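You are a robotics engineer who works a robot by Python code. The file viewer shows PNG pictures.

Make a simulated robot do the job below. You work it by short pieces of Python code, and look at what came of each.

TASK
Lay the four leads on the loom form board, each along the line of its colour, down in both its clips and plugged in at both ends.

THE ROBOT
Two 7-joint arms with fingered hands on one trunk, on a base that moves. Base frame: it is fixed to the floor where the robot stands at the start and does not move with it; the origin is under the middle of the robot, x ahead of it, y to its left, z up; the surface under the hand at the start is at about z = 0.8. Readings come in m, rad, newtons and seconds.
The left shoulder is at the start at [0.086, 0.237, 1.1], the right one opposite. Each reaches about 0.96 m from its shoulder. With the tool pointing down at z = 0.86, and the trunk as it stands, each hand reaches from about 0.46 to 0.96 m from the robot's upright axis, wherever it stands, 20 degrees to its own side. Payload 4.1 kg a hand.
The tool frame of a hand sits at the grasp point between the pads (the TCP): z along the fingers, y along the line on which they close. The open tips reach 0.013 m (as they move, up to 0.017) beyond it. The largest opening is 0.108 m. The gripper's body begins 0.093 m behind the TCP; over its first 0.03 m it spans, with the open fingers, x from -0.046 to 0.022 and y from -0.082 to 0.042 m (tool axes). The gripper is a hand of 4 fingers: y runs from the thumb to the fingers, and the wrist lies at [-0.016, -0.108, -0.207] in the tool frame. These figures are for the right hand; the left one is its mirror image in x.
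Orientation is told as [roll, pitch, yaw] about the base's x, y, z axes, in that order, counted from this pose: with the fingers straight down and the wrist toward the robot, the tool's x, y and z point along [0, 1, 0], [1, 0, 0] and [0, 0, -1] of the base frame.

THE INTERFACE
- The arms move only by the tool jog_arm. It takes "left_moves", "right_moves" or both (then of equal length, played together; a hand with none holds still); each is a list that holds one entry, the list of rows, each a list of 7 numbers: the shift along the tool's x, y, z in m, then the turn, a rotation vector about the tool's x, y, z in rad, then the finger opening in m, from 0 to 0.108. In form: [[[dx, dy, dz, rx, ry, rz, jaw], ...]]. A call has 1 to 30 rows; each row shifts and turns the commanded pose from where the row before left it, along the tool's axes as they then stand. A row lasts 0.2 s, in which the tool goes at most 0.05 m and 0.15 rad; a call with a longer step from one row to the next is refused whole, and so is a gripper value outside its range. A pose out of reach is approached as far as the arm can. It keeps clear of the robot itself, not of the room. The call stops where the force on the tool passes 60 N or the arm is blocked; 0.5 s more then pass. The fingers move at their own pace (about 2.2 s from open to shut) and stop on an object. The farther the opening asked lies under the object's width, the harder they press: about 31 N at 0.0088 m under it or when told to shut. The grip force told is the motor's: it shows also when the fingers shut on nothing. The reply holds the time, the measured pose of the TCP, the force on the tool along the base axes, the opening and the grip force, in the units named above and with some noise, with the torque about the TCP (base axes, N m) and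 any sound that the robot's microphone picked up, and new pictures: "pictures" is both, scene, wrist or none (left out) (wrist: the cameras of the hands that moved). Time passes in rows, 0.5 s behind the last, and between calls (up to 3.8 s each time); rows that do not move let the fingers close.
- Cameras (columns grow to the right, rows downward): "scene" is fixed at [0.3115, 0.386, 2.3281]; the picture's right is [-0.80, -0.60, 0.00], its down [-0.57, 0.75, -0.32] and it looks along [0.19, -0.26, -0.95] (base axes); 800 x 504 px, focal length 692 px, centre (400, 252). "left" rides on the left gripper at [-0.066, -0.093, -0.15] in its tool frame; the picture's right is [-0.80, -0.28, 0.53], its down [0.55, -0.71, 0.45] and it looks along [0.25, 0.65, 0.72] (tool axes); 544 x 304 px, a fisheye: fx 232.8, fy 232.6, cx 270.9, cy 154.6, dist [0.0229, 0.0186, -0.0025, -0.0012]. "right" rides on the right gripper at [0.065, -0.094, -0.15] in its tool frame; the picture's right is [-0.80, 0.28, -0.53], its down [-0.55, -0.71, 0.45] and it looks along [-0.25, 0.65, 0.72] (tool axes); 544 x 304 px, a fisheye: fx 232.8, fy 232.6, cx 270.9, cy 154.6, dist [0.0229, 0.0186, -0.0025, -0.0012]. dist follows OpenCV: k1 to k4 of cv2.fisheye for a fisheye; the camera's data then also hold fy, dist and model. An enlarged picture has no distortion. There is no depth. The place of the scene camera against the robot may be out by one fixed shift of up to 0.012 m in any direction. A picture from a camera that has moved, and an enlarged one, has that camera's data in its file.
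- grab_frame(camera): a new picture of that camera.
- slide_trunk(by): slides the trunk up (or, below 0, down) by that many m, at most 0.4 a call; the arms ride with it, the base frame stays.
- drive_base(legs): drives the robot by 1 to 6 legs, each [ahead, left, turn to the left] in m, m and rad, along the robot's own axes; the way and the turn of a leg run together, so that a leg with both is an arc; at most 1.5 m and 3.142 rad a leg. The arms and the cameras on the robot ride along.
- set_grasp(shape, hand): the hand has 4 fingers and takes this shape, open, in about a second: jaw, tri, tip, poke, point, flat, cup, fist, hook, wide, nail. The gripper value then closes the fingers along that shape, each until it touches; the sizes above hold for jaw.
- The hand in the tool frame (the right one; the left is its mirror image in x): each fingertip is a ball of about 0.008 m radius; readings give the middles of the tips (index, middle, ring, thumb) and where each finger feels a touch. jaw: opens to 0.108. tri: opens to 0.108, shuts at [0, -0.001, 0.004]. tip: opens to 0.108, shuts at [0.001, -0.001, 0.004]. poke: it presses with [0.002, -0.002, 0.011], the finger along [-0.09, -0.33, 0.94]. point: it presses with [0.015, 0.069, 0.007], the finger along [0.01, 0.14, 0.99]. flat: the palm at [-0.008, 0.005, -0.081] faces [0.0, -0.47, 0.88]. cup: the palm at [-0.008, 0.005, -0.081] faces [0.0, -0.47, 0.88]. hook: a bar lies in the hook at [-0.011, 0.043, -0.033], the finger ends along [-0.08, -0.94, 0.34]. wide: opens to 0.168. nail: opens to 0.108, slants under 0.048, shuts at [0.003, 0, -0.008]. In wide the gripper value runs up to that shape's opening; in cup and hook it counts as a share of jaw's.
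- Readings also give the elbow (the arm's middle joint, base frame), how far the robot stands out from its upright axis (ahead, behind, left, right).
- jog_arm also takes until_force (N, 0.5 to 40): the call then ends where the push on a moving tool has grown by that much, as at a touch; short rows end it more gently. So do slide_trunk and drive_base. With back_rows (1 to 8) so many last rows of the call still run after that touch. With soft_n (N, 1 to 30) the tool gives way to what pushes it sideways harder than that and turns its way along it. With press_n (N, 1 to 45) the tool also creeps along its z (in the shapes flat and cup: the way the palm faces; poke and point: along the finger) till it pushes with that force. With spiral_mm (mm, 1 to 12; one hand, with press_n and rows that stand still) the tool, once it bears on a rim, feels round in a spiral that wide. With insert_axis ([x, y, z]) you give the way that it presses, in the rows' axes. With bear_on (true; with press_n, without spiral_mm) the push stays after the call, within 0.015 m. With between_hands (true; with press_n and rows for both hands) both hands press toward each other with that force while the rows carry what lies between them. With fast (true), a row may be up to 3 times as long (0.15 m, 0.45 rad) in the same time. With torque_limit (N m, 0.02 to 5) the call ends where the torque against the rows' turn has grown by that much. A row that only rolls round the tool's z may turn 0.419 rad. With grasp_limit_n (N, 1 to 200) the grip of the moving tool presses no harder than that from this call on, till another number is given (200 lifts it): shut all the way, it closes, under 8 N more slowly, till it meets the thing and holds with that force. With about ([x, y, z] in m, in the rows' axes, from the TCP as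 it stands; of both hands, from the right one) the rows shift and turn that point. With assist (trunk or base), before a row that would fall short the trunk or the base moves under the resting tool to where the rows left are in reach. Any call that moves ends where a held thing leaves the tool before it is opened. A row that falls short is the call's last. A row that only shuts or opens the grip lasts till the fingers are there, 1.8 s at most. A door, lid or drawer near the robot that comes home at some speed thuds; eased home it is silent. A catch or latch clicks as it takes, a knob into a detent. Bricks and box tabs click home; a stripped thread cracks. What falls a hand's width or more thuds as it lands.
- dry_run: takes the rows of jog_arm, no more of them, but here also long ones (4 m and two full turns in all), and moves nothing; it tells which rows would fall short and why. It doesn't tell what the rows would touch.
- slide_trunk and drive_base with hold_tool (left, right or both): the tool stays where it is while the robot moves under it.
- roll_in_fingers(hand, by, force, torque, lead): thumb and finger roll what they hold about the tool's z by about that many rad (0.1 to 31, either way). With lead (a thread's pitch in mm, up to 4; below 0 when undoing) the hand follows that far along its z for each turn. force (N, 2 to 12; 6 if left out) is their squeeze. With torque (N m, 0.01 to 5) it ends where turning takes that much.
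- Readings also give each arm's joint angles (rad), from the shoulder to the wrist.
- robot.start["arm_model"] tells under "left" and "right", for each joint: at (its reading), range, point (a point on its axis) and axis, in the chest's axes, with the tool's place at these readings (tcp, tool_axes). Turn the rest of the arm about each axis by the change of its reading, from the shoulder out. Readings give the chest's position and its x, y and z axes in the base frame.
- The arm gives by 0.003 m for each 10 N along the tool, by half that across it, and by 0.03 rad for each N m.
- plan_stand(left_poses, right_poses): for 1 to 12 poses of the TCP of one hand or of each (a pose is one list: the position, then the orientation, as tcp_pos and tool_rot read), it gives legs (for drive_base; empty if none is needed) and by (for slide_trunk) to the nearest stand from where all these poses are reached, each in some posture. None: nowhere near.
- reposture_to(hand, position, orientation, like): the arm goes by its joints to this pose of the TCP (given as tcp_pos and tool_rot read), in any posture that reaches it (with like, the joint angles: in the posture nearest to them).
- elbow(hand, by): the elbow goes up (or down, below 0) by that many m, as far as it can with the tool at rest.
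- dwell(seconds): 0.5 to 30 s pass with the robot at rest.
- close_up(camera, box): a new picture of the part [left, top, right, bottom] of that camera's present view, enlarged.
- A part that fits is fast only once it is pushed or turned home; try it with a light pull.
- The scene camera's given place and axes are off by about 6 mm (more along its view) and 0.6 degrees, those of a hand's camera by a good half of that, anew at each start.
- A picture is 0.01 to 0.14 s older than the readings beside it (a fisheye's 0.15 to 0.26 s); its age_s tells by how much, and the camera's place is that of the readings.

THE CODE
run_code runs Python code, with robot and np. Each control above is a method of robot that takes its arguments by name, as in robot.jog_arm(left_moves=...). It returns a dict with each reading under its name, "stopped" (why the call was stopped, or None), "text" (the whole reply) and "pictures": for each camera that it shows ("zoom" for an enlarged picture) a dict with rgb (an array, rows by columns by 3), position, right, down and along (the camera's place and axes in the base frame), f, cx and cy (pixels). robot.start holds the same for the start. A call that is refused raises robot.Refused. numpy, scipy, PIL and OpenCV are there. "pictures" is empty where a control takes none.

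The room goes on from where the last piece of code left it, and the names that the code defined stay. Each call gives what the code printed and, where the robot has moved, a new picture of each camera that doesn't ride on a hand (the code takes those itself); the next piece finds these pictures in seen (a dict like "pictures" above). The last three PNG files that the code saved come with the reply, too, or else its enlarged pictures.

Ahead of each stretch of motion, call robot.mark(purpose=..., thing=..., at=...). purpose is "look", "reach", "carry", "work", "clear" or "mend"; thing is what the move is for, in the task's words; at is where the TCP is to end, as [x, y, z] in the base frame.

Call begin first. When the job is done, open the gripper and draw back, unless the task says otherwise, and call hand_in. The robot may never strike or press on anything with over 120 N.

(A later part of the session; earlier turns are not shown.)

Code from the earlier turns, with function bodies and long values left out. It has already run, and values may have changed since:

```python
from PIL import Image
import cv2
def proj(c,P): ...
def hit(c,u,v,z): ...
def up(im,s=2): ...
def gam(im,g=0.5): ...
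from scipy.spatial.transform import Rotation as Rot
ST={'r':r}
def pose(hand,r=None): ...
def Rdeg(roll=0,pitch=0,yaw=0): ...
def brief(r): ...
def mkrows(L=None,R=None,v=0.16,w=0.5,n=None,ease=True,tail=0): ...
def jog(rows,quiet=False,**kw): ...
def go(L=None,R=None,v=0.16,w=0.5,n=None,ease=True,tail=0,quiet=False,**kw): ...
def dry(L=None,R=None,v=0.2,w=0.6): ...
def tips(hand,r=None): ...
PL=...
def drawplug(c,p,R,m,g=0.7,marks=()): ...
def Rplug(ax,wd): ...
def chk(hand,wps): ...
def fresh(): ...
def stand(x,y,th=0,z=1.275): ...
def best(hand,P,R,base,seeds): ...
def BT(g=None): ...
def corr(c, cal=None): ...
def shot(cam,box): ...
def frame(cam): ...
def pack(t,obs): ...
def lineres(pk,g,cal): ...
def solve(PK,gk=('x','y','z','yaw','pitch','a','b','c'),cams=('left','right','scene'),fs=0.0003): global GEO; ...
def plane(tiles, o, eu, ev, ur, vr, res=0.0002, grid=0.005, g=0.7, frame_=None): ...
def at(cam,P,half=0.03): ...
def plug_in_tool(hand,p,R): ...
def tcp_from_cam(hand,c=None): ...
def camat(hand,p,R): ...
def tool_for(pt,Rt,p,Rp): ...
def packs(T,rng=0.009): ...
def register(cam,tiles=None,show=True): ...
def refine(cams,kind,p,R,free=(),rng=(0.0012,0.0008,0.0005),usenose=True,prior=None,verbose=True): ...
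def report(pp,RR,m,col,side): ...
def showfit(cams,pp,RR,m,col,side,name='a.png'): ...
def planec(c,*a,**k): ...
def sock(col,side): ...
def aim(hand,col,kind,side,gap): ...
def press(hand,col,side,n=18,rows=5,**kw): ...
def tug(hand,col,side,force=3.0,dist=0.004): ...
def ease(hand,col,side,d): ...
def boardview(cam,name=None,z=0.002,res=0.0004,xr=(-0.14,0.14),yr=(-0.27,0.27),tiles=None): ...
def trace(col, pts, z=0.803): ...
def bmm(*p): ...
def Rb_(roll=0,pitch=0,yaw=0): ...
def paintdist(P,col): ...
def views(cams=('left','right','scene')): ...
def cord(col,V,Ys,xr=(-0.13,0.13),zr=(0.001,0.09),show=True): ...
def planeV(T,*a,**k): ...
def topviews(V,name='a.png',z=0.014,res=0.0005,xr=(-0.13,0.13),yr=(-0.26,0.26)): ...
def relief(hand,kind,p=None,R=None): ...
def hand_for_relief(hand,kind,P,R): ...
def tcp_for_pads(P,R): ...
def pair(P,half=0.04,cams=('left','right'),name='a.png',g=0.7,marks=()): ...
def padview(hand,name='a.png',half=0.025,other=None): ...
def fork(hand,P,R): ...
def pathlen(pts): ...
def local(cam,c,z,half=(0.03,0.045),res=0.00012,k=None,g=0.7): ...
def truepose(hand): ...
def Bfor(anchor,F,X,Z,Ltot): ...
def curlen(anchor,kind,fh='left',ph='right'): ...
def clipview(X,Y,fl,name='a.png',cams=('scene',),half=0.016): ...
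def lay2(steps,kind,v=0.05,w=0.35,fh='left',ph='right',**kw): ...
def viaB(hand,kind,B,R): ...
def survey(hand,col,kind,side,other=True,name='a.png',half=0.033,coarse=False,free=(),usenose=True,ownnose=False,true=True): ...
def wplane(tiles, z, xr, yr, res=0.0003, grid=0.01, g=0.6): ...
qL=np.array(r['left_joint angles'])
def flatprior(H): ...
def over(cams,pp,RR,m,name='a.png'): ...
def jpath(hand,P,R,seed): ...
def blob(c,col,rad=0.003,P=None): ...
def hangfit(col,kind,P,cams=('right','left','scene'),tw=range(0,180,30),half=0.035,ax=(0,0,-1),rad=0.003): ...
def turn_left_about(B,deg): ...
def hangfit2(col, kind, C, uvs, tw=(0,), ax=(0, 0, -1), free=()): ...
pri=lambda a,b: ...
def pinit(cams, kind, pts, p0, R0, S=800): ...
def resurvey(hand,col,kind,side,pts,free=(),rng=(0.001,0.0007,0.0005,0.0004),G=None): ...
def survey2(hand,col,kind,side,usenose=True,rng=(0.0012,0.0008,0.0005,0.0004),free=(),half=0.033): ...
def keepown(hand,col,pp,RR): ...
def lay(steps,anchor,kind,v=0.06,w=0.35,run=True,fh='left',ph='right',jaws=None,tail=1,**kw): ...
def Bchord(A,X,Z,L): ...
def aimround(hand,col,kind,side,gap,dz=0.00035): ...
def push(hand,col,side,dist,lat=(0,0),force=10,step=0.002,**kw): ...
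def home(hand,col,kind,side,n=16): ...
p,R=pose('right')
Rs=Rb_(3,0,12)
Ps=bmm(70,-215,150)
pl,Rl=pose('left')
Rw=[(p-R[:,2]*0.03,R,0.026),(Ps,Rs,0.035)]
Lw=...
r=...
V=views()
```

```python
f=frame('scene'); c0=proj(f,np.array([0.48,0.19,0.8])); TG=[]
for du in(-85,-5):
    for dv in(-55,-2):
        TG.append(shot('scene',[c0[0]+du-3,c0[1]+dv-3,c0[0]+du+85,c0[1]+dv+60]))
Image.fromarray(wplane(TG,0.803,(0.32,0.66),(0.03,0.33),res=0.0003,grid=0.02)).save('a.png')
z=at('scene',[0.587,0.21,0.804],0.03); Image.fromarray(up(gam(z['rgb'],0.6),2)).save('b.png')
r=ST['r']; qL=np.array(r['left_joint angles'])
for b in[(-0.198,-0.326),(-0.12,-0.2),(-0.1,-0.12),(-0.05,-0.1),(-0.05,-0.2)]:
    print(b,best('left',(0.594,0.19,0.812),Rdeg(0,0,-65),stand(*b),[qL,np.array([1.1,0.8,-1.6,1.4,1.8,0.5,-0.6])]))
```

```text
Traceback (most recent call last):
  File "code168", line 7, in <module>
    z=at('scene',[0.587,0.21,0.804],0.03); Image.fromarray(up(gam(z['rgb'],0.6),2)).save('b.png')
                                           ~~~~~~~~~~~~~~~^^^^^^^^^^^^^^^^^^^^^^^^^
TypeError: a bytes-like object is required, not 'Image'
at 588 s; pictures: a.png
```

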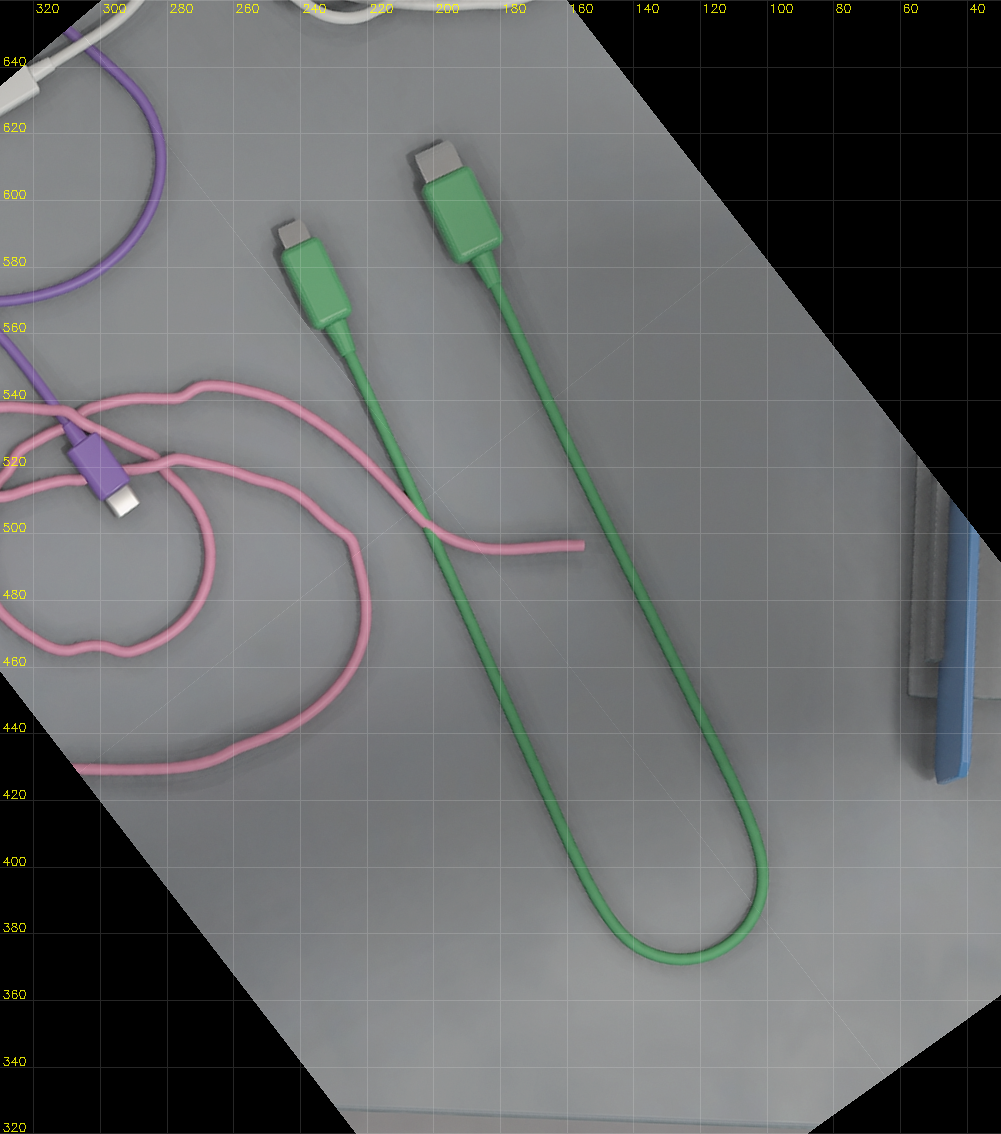

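```python
r=ST['r']; qL=np.array(r['left_joint angles']); qR=np.array(r['right_joint angles'])
for b in[(-0.198,-0.326),(-0.14,-0.2),(-0.14,-0.12),(-0.08,-0.12),(-0.05,-0.2),(-0.1,-0.03)]:
    B=stand(*b); print(b,best('left',(0.594,0.19,0.812),Rdeg(0,0,-65),B,[qL,np.array([1.1,0.8,-1.6,1.4,1.8,0.5,-0.6])]))
    print('    hang',best('left',(0.53,0.10,1.44),Rdeg(0,0,-20),B,[np.array([2.1,1.1,-1.3,1.8,1.7,-1.5,1.1])]),'grab',best('right',(0.53,0.04,0.99),Rdeg(71,0,3),B,[np.array([0.7,0.55,-0.85,1.5,-1.85,0.3,-2.2])]))
```

```text
(-0.198, -0.326) ['e0.282 m0.05 el1.20 [ 1.2  0.8 -2.5  0.5  1.1  1.3  0.9]', 'e0.291 m0.05 el1.19 [ 1.2  0.8 -2.5  0.4  1.1  1.3  0.9]']
    hang ['e0.000 m0.54 el1.47 [ 1.9  1.2 -1.2  1.   1.8 -1.5 -0. ]'] grab ['e0.225 m0.05 el1.12 [ 1.1 -0.4 -0.3  0.2 -1.1  0.3 -3. ]']
(-0.14, -0.2) ['e0.000 m0.18 el1.13 [ 1.   0.7 -1.8  0.2 -0.1  1.1  1.3]', 'e0.000 m0.18 el1.13 [ 1.   0.7 -1.8  0.2 -0.1  1.1  1.3]']
    hang ['e0.000 m0.60 el1.48 [ 1.9  1.3 -1.2  1.5  1.8 -1.4  0.4]'] grab ['e0.000 m0.64 el1.07 [ 0.9  0.2 -1.   1.1 -2.1  0.2 -1.9]']
(-0.14, -0.12) ['e0.000 m0.60 el1.18 [ 1.1  0.8 -2.   0.7 -0.1  0.8  1.4]', 'e0.000 m0.60 el1.18 [ 1.1  0.8 -2.   0.7 -0.1  0.8  1.4]']
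    hang ['e0.000 m0.61 el1.49 [ 2.   1.2 -1.2  1.6  1.7 -1.4  0.6]'] grab ['e0.000 m0.85 el1.09 [ 0.9  0.5 -1.1  1.3 -1.9  0.1 -2. ]']
(-0.08, -0.12) ['e0.000 m0.49 el1.23 [ 1.2  1.  -2.1  1.1  0.   0.5  1.3]', 'e0.000 m0.50 el1.23 [ 1.2  1.  -2.1  1.1  0.   0.5  1.3]']
    hang ['e0.000 m0.60 el1.50 [ 2.   1.3 -1.2  1.8  1.8 -1.4  0.7]'] grab ['e0.000 m0.60 el1.01 [ 0.7  0.4 -0.8  1.5 -2.3  0.4 -1.9]']
(-0.05, -0.2) ['e0.000 m0.57 el1.23 [ 1.1  1.1 -2.   1.1 -0.   0.6  1.2]', 'e0.000 m0.57 el1.23 [ 1.1  1.1 -2.   1.1 -0.   0.6  1.2]']
    hang ['e0.000 m0.58 el1.48 [ 2.   1.5 -1.2  1.9  1.9 -1.4  0.6]'] grab ['e0.000 m0.36 el0.97 [ 0.6  0.1 -0.7  1.5 -2.5  0.5 -1.9]']
(-0.1, -0.03) ['e0.000 m0.33 el1.24 [ 1.3  0.8 -2.2  1.2  0.3  0.4  1.2]', 'e0.000 m1.15 el1.16 [ 1.   0.8 -1.3  1.4  1.7 -0.7 -0.7]']
    hang ['e0.000 m0.61 el1.51 [ 2.   1.1 -1.3  1.7  1.7 -1.4  0.8]'] grab ['e0.000 m0.99 el1.09 [ 0.8  0.7 -1.1  1.5 -1.9  0.1 -2. ]']
at 588 s; pictures: none, as the robot has not moved
```

```python
robot.mark(purpose='reach',thing='green lead, WIDE plug',at=[0.594,0.19,0.813])
r=robot.drive_base(legs=[[0.10,0.262,-0.003]]); ST['r']=r; brief(r); print(r['robot x, y, heading'])
Rw_=Rdeg(0,0,-66); GW=np.array([0.594,0.191,0.805])
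wp=[(GW+[0,0,0.075],Rw_,0.034)]; chk('left',wp); chk('left',wp+[(GW+[0,0,0.008],Rw_,0.03),((0.53,0.14,1.0),Rdeg(0,0,-55),0.0),((0.5,0.1,1.25),Rdeg(0,0,-35),0.0),((0.53,0.1,1.44),Rdeg(0,0,-20),0.0)])
print(dry(L=wp)['text'][:0])
c=corr(at('left',[0.587,0.21,0.804],0.04)); s=800/c['rgb'].shape[0]
Image.fromarray(cv2.resize(gam(c['rgb'],0.6),None,fx=s,fy=s,interpolation=cv2.INTER_CUBIC)).save('a.png')
```

```text
t=590.8 stopped=None
 l p=[0.6023 0.1869 0.9883] rpy=[ -0.1  -0.2 -35.2] F=[-0.6, 0.2, 0.6] w=0.0296 g=0.0 q=[ 1.68  1.13 -2.17  1.82  1.02 -0.23  0.89]
 r p=[ 0.609  -0.2749  0.962 ] rpy=[2.6 0.  9. ] F=[-0.1, 0.3, 0.3] w=0.0323 g=0.0 q=[ 1.08  0.99 -1.1   1.52 -2.09  0.93 -2.44]
  * stops so far: 1
[-0.0967, -0.0613, -0.007]
left min elbow z 1.334 max err 0.0010 min margin 0.05 q [ 1.59  0.86 -2.52  1.4   0.65  0.46  0.93]
left min elbow z 1.275 max err 0.0023 min margin 0.05 q [ 2.67  1.07 -2.22  1.74  2.21 -0.9   0.54]
every row is in reach
left fingertips at the last pose, as now bent (base frame): [[0.602, 0.169, 0.877], [0.6, 0.197, 0.932], [0.615, 0.208, 0.941], [0.585, 0.212, 0.878]]
at 591 s; pictures: scene, a.png
```

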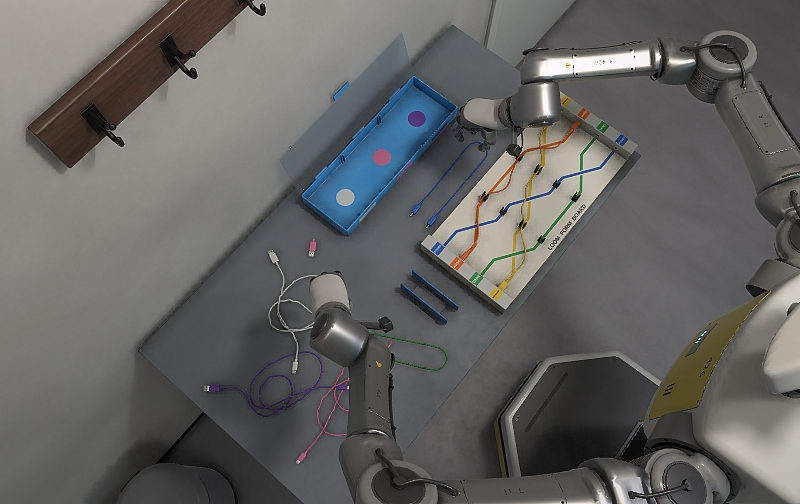

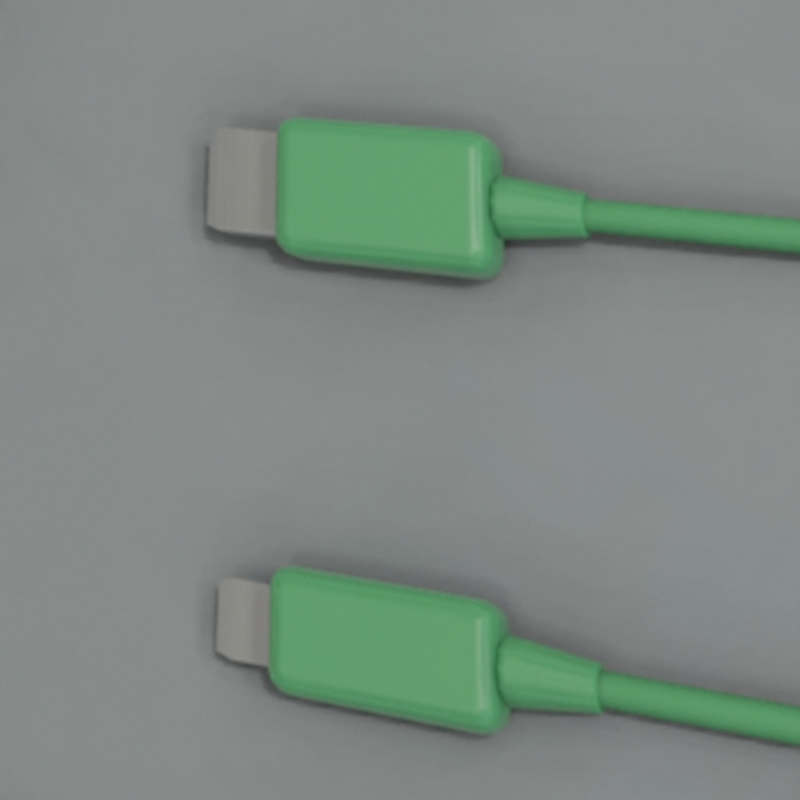

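```python
PL['wide']=dict(L=0.026,W=0.016,H=0.010,r=0.0023,nose=(0.0095,0.012,0.0045),rel=(0.01,0.0036,0.0024))
PL['small']=dict(L=0.026,W=0.012,H=0.009,r=0.0023,nose=(0.007,0.0084,0.0026),rel=(0.01,0.0036,0.0024))
FIT={}
cs=corr(at('scene',[0.587,0.21,0.804],0.03))
for kind,uv0,uv1 in(('wide',(280,183),(587,215)),('small',(270,628),(600,688))):
    a=hit(c,uv0[0]/s,uv0[1]/s,0.805); b=hit(c,uv1[0]/s,uv1[1]/s,0.805); ax=(a-b)/np.linalg.norm(a-b)
    pp=b+ax*0.036; RR=Rplug(ax,np.cross([0,0,-1],ax))
    for it in range(3):
        pp,RR,m=refine([c],kind,pp,RR,rng=(0.0015,0.001,0.0006,0.0004),free=('W','H','r','nL','nW'),prior=flatprior(PL[kind]['H']),verbose=(it==2)); PL[kind]=m
    FIT[kind]=(pp,RR); print(kind,pp.round(4),RR[:,0].round(3),np.degrees(np.arctan2(RR[1,0],RR[0,0])))
d=dict(c); d['rgb']=cv2.resize(c['rgb'],None,fx=s,fy=s,interpolation=cv2.INTER_CUBIC)
for k in('f','cx','cy'): d[k]=c[k]*s
a=drawplug(d,*FIT['wide'],PL['wide']); b=drawplug(d,*FIT['small'],PL['small'])
Image.fromarray(np.vstack([a[:400],b[400:]])).save('a.png')
```

```text
[[(121, 0.05), (39, 0.02), (47, 0.02)]] {'L': np.float64(0.026), 'W': np.float64(0.0151), 'H': np.float64(0.0104), 'r': np.float64(0.0015), 'nose': array([0.0079, 0.0116, 0.0045]), 'rel': array([0.01  , 0.0036, 0.0024])}
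wide [0.6054 0.1976 0.8049] [0.908 0.418 0.   ] 24.717235442103576
[[(121, 0.03), (41, 0.07), (36, 0.02)]] {'L': np.float64(0.026), 'W': np.float64(0.0129), 'H': np.float64(0.0086), 'r': np.float64(0.0028), 'nose': array([0.0061, 0.0083, 0.0026]), 'rel': array([0.01  , 0.0036, 0.0024])}
small [0.5848 0.2409 0.8041] [ 0.906  0.423 -0.   ] 25.017888544118996
at 591 s; pictures: a.png
```

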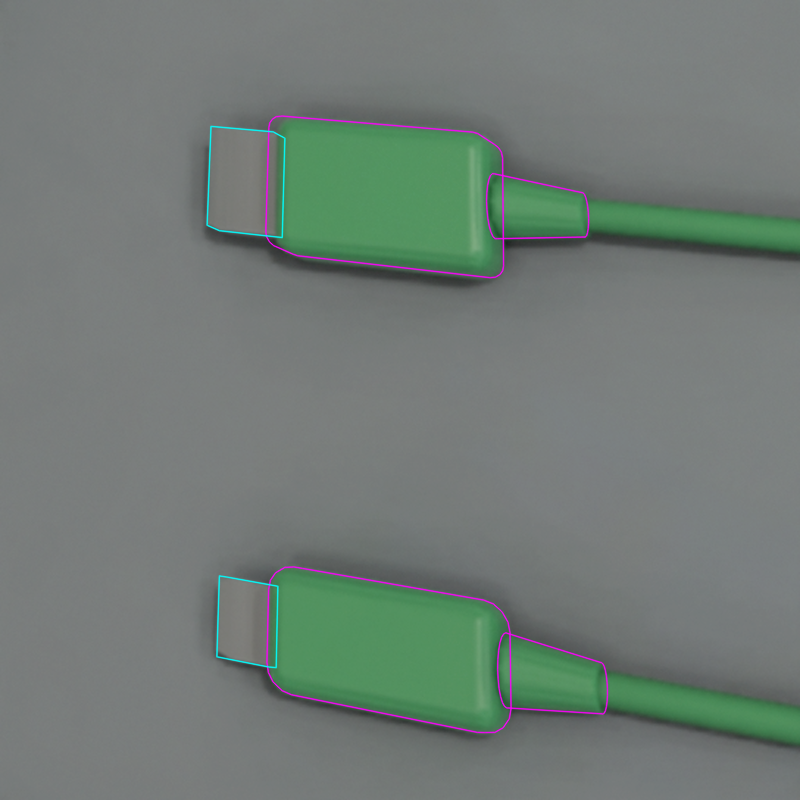

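```python
c_hi=c; ax=FIT['wide'][1][:,0]; Rw_=Rdeg(0,0,24.7-90); GW=FIT['wide'][0]-ax*0.016
full=[(GW+[0,0,0.06],Rw_,0.03),(GW+[0,0,0.008],Rw_,0.03),((0.53,0.14,1.0),Rdeg(0,0,-55),0.0),((0.5,0.1,1.25),Rdeg(0,0,-35),0.0),((0.53,0.1,1.44),Rdeg(0,0,-20),0.0)]
rows=mkrows(L=full,v=0.24,w=0.7); print(len(rows['left']),robot.dry_run(left_moves=[rows['left'][:30]])['text'])
r=go(L=[(GW+[0,0,0.06],Rw_,0.03)],v=0.12,tail=2); print(r['left_elbow'])
c=corr(at('left',[0.587,0.21,0.804],0.04)); s=800/c['rgb'].shape[0]
Image.fromarray(cv2.resize(gam(c['rgb'],0.6),None,fx=s,fy=s,interpolation=cv2.INTER_CUBIC)).save('a.png')
```

```text
26 every row is in reach
left fingertips at the last pose, as now bent (base frame): [[0.549, 0.09, 1.436], [0.527, 0.109, 1.491], [0.529, 0.127, 1.5], [0.506, 0.108, 1.437]]
t=593.3 stopped=None
 l p=[0.5903 0.1898 0.8652] rpy=[  0.2  -0.1 -65.3] F=[-0.6, 0.4, 0.0] w=0.0299 g=0.0 q=[ 1.61  0.84 -2.56  1.45  0.83  0.44  0.78]
 r p=[ 0.6067 -0.2767  0.9627] rpy=[ 2.6 -0.1  9. ] F=[-0.1, -0.5, -0.4] w=0.0323 g=0.1 q=[ 1.08  0.99 -1.1   1.52 -2.09  0.93 -2.44]
  * left joints allow a turn about the tool's z of: [1.222, -3.316]
  * stops so far: 1
[0.338, 0.343, 1.3381]
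at 593 s; pictures: scene, a.png
```

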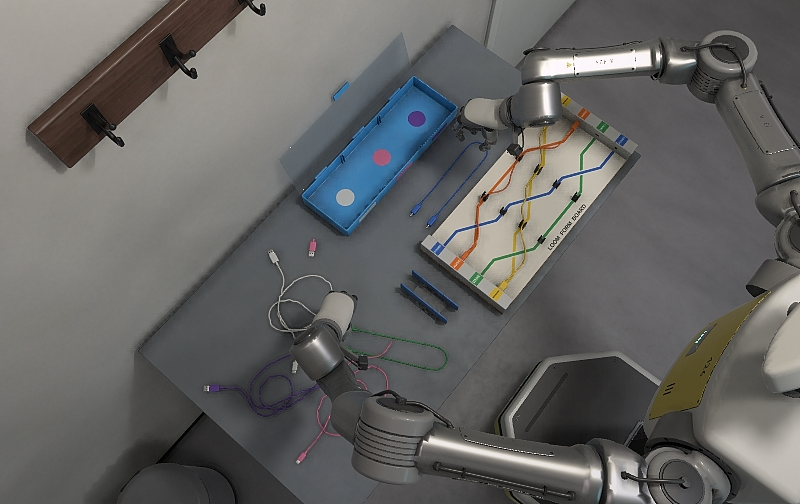

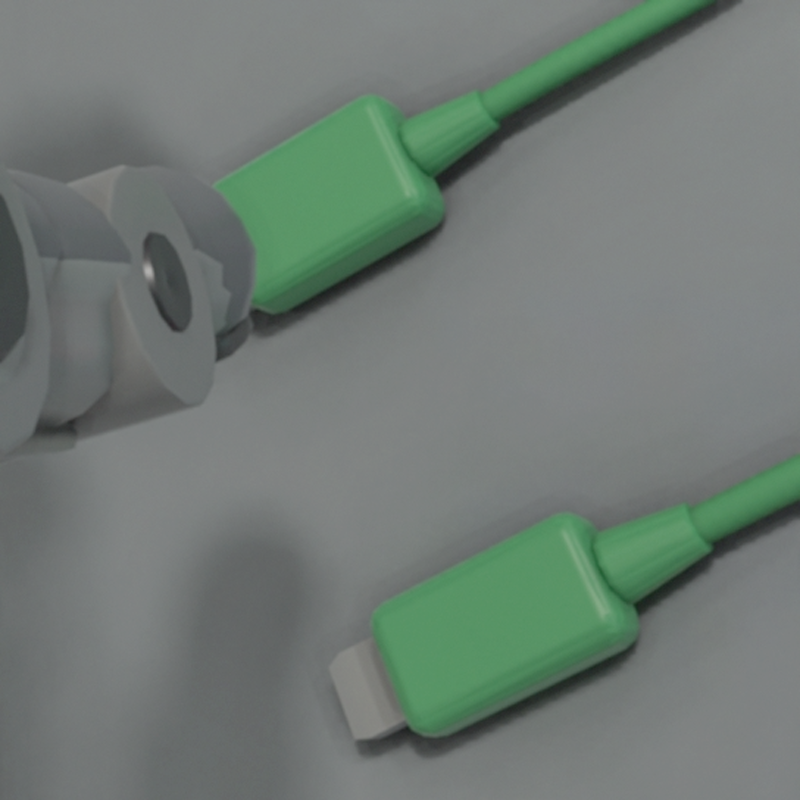

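```python
PL['wide']=dict(L=0.026,W=0.0155,H=0.009,r=0.0021,nose=(0.009,0.0116,0.0045),rel=(0.01,0.0036,0.0024))
PL['small']=dict(L=0.026,W=0.0125,H=0.0086,r=0.0021,nose=(0.0065,0.0083,0.0026),rel=(0.01,0.0036,0.0024))
for kind,uv in(('wide',(488,108)),('small',(700,528))):
    RR=FIT[kind][1]; pp=hit(c,uv[0]/s,uv[1]/s,0.8043)+RR[:,0]*0.036
    for it in range(3):
        pp,RR,m=refine([c],kind,pp,RR,rng=(0.001,0.0006,0.0004),free=('W','H','r')+(('nL','nW','nH') if kind=='small' else ()),usenose=kind=='small',prior=flatprior(PL[kind]['H']),verbose=(it==2)); PL[kind]=m
    FIT[kind]=(pp,RR); print(kind,pp.round(4),RR[:,0].round(3),np.degrees(np.arctan2(RR[1,0],RR[0,0])))
d=dict(c); d['rgb']=cv2.resize(c['rgb'],None,fx=s,fy=s,interpolation=cv2.INTER_CUBIC)
for k in('f','cx','cy'): d[k]=c[k]*s
a=drawplug(d,*FIT['wide'],PL['wide']); b=drawplug(d,*FIT['small'],PL['small'])
Image.fromarray(np.vstack([a[:400],b[400:]])).save('a.png')
print(tips('left'),pose('left')[0])
```

```text
[[(114, 0.02), (36, 0.02), 0]] {'L': np.float64(0.026), 'W': np.float64(0.0161), 'H': np.float64(0.009), 'r': np.float64(0.0027), 'nose': array([0.009 , 0.0116, 0.0045]), 'rel': array([0.01  , 0.0036, 0.0024])}
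wide [0.605  0.1974 0.8043] [ 0.905  0.425 -0.   ] 25.127376430748345
[[(114, 0.03), (37, 0.06), (35, 0.02)]] {'L': np.float64(0.026), 'W': np.float64(0.0131), 'H': np.float64(0.0077), 'r': np.float64(0.0026), 'nose': array([0.0055, 0.0076, 0.0059]), 'rel': array([0.01  , 0.0036, 0.0024])}
small [0.5846 0.241  0.8037] [ 0.905  0.425 -0.   ] 25.134266168131557
[[0.59892954 0.16866877 0.86101884]
 [0.59631655 0.1965824  0.91542997]
 [0.61060317 0.20778216 0.92589648]
 [0.58136556 0.21166362 0.86218043]] [0.5903 0.1898 0.8652]
at 593 s; pictures: a.png
```

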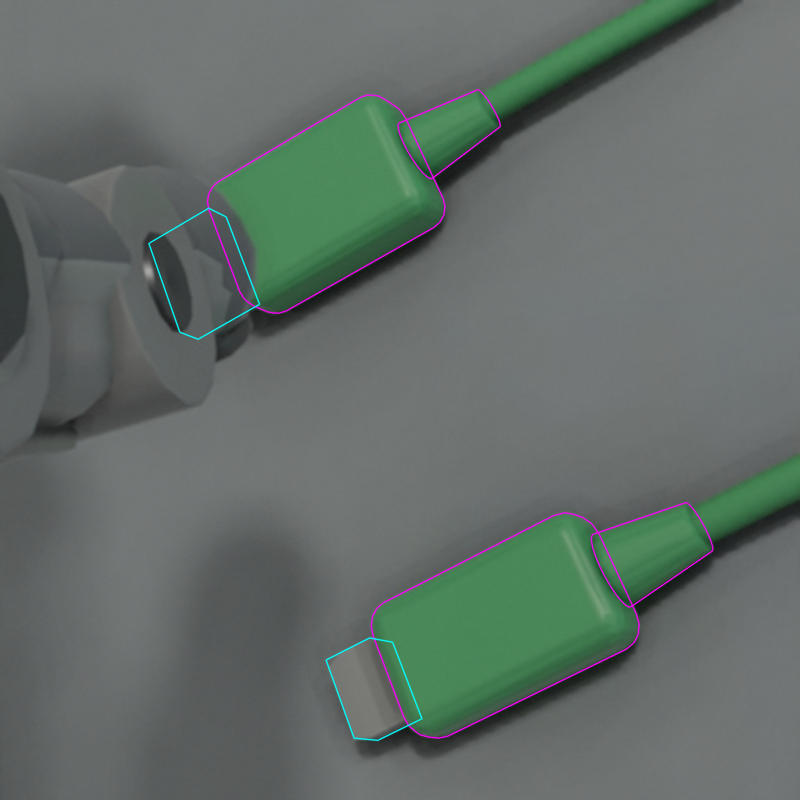

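```python
PL['small']['nose']=(0.0065,0.0083,0.0026)
pw,RW=FIT['wide']; ax=RW[:,0]; Rw_=Rdeg(0,0,25.1-90)@Rot.from_euler('x',np.radians(-3)).as_matrix()
G=pw-ax*0.0145; G[:2]-=(Rw_@np.array([-0.0008,-0.0003,0.0035]))[:2]
r=go(L=[(np.r_[G[:2],0.822],Rw_,0.026)],v=0.07,quiet=True)
r=go(L=[(np.r_[G[:2],0.809],Rw_,0.026)],v=0.02,ease=False,until_force=3.0)
print(r['left_fingertips'])
if r['stopped']:
    r=jog({'left':[[0,0,0,0,0,0,0.026]]+[[0,0,0,0,0,0,0.0]]*4},press_n=6,grasp_limit_n=20)
print(r['left_fingertips'],tips('left')[[0,3],2])
pair(pose('left')[0]-[0,0,0.006],0.03,cams=('left',),name='a.png')
```

```text
t=596.0 stopped=stopped in row 4 (left hand): the force on the tool changed by as much as was asked; the commanded pose now lies on the row's line, as far along as the tool got
 l p=[0.5919 0.1911 0.8151] rpy=[  0.1  -2.7 -65.1] F=[0.4, -0.6, 0.5] w=0.0261 g=0.0 q=[ 1.35  0.87 -2.31  1.28  0.55  0.44  0.91]
 r p=[ 0.6067 -0.2766  0.9626] rpy=[2.6 0.  9. ] F=[0.5, 0.1, -0.1] w=0.0323 g=0.0 q=[ 1.08  0.99 -1.1   1.52 -2.09  0.93 -2.44]
  * left_touch: [-, -, -, [-0.003, -0.0248, 0.0128]]
  * left joints allow a turn about the tool's z of: [0.873, -3.665]
  * stops so far: 1
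  * stopped in row 4 (left hand): the force on the tool changed by as much as was asked; the commanded pose now lies on the row's line, as far along as the tool got
[[-0.0004, 0.0215, 0.0042], [0.0085, -0.0036, -0.0502], [0.0274, -0.0077, -0.0587], [0.0008, -0.021, 0.0031]]
t=598.5 stopped=None
 l p=[0.5931 0.1915 0.8144] rpy=[  0.1  -3.  -65.1] F=[-0.3, 1.4, 6.5] w=0.0080 g=20.0 q=[ 1.35  0.86 -2.31  1.28  0.56  0.44  0.91]
 r p=[ 0.6064 -0.2767  0.9629] rpy=[ 2.6 -0.1  9. ] F=[0.8, 0.5, 0.1] w=0.0323 g=0.0 q=[ 1.08  0.99 -1.1   1.52 -2.09  0.93 -2.44]
  * left_touch: [[-0.0013, 0.0044, 0.0059], -, -, [0.0002, -0.0106, 0.0048]]
  * left joints allow a turn about the tool's z of: [0.873, -3.665]
  * stops so far: 1
[[-0.0013, 0.0097, 0.0043], [0.0084, -0.0036, -0.0631], [0.0275, -0.0058, -0.0706], [0.0001, -0.016, 0.0028]] [0.8106074  0.81077236]
at 599 s; pictures: scene, a.png
```

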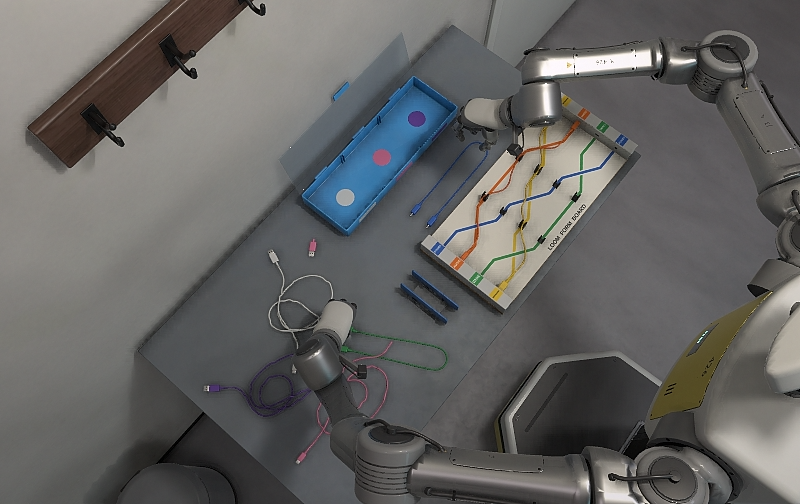

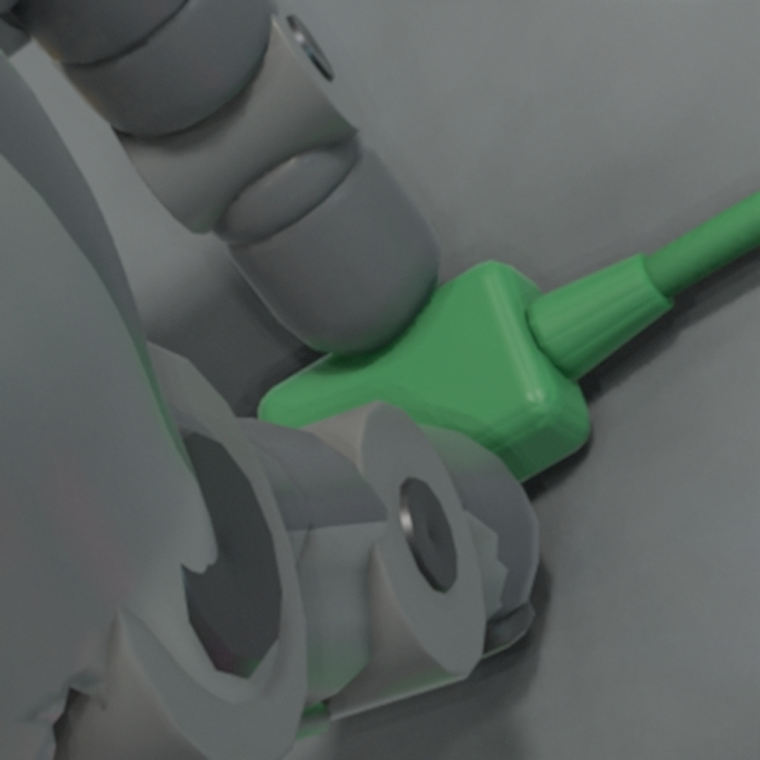

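```python
p,R=pose('left')
robot.mark(purpose='carry',thing='green lead',at=[0.53,0.10,1.44])
r=go(L=[(p+[-0.002,-0.001,0.02],R,0.0),(np.array([0.555,0.16,0.915]),R,0.0)],v=0.07,tail=2)
print(r['left_fingertips'])
pair(pose('left')[0]-[0,0,0.006],0.03,cams=('left',),name='a.png')
r=robot.dwell(seconds=2.0); ST['r']=r; print(r['left_fingertips'],r['left_touch'],r['left_gripper_width'])
pair(pose('left')[0]-[0,0,0.006],0.03,cams=('left',),name='b.png')
```

```text
t=601.5 stopped=None
 l p=[0.5559 0.1597 0.9123] rpy=[ -0.3  -3.  -65. ] F=[-1.0, 0.7, -0.5] w=0.0071 g=19.7 q=[ 1.57  1.02 -2.33  1.64  0.48  0.28  1.  ]
 r p=[ 0.6067 -0.2766  0.9627] rpy=[2.6 0.  9. ] F=[0.0, 0.0, 0.1] w=0.0323 g=0.1 q=[ 1.08  0.99 -1.1   1.52 -2.09  0.93 -2.44]
  * left_touch: [[0.0029, 0.0081, 0.0101], -, -, [0.0002, -0.0046, 0.0037]]
  * left joints allow a turn about the tool's z of: [6.283, -2.967]
  * stops so far: 1
[[-0.0021, 0.0074, 0.0045], [0.0084, -0.0036, -0.0631], [0.0269, -0.0035, -0.0714], [-0.0005, -0.0102, 0.001]]
[[-0.0017, 0.0057, 0.0036], [0.0084, -0.0036, -0.0631], [0.0269, -0.0035, -0.0714], [-0.0013, -0.0116, 0.002]] [[0.0031, 0.0064, 0.012], None, None, [-0.0003, -0.0054, 0.0043]] 0.0072
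at 603 s; pictures: scene, a.png, b.png
```

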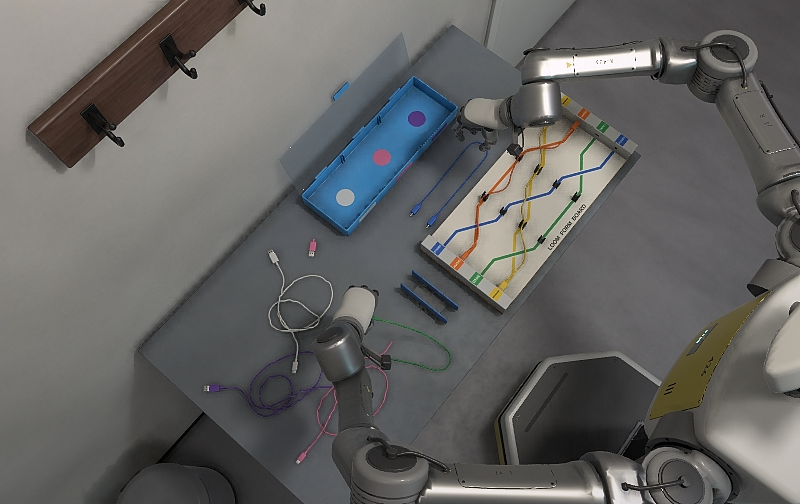

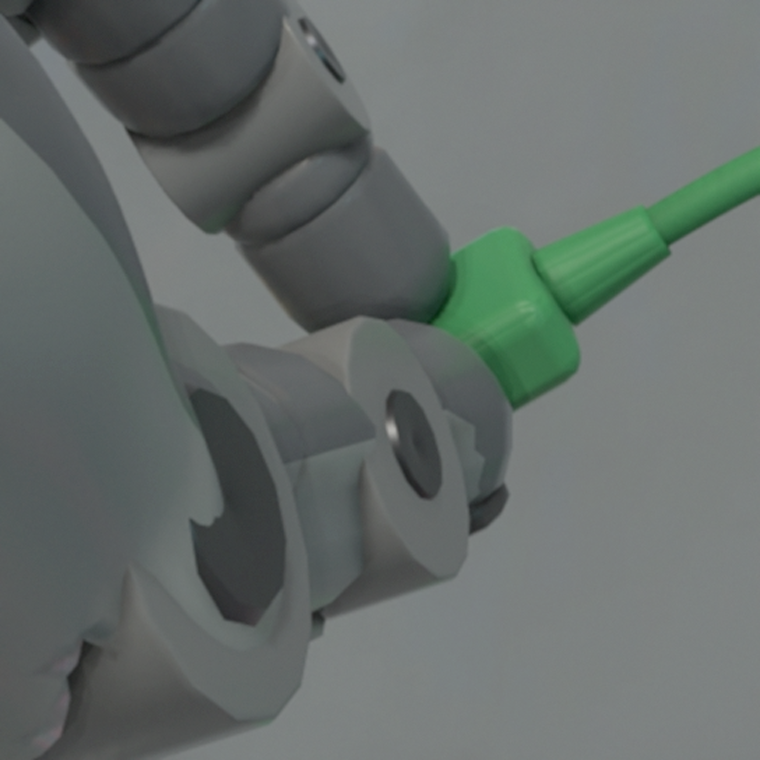

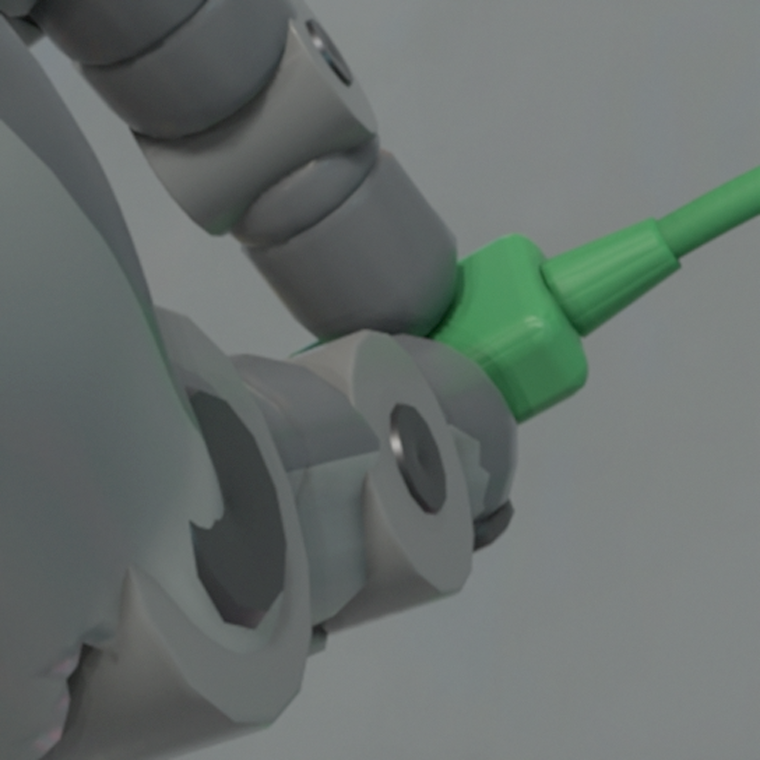

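```python
import inspect
p,R=pose('left'); print(p,R.round(3)); print(tips('left').round(4))
pair(p+R@[0,0,0.008],0.05,('left','right'),'a.png')
z=at('scene',np.array([0.5,0.15,0.8]),0.2); Image.fromarray(cv2.resize(gam(z['rgb'],0.8),None,fx=1,fy=1)).save('b.png')
f=frame('left'); Image.fromarray(cv2.resize(gam(f['rgb'],0.7),None,fx=2.5,fy=2.5,interpolation=cv2.INTER_CUBIC)).save('c.png')
```

```text
[0.5559 0.1597 0.9122] [[ 0.907  0.422  0.018]
 [ 0.422 -0.905 -0.05 ]
 [-0.005  0.053 -0.999]]
[[0.5568 0.1536 0.9089]
 [0.5609 0.1697 0.975 ]
 [0.5775 0.1778 0.9832]
 [0.5499 0.1696 0.9096]]
at 603 s; pictures: a.png, b.png, c.png
```

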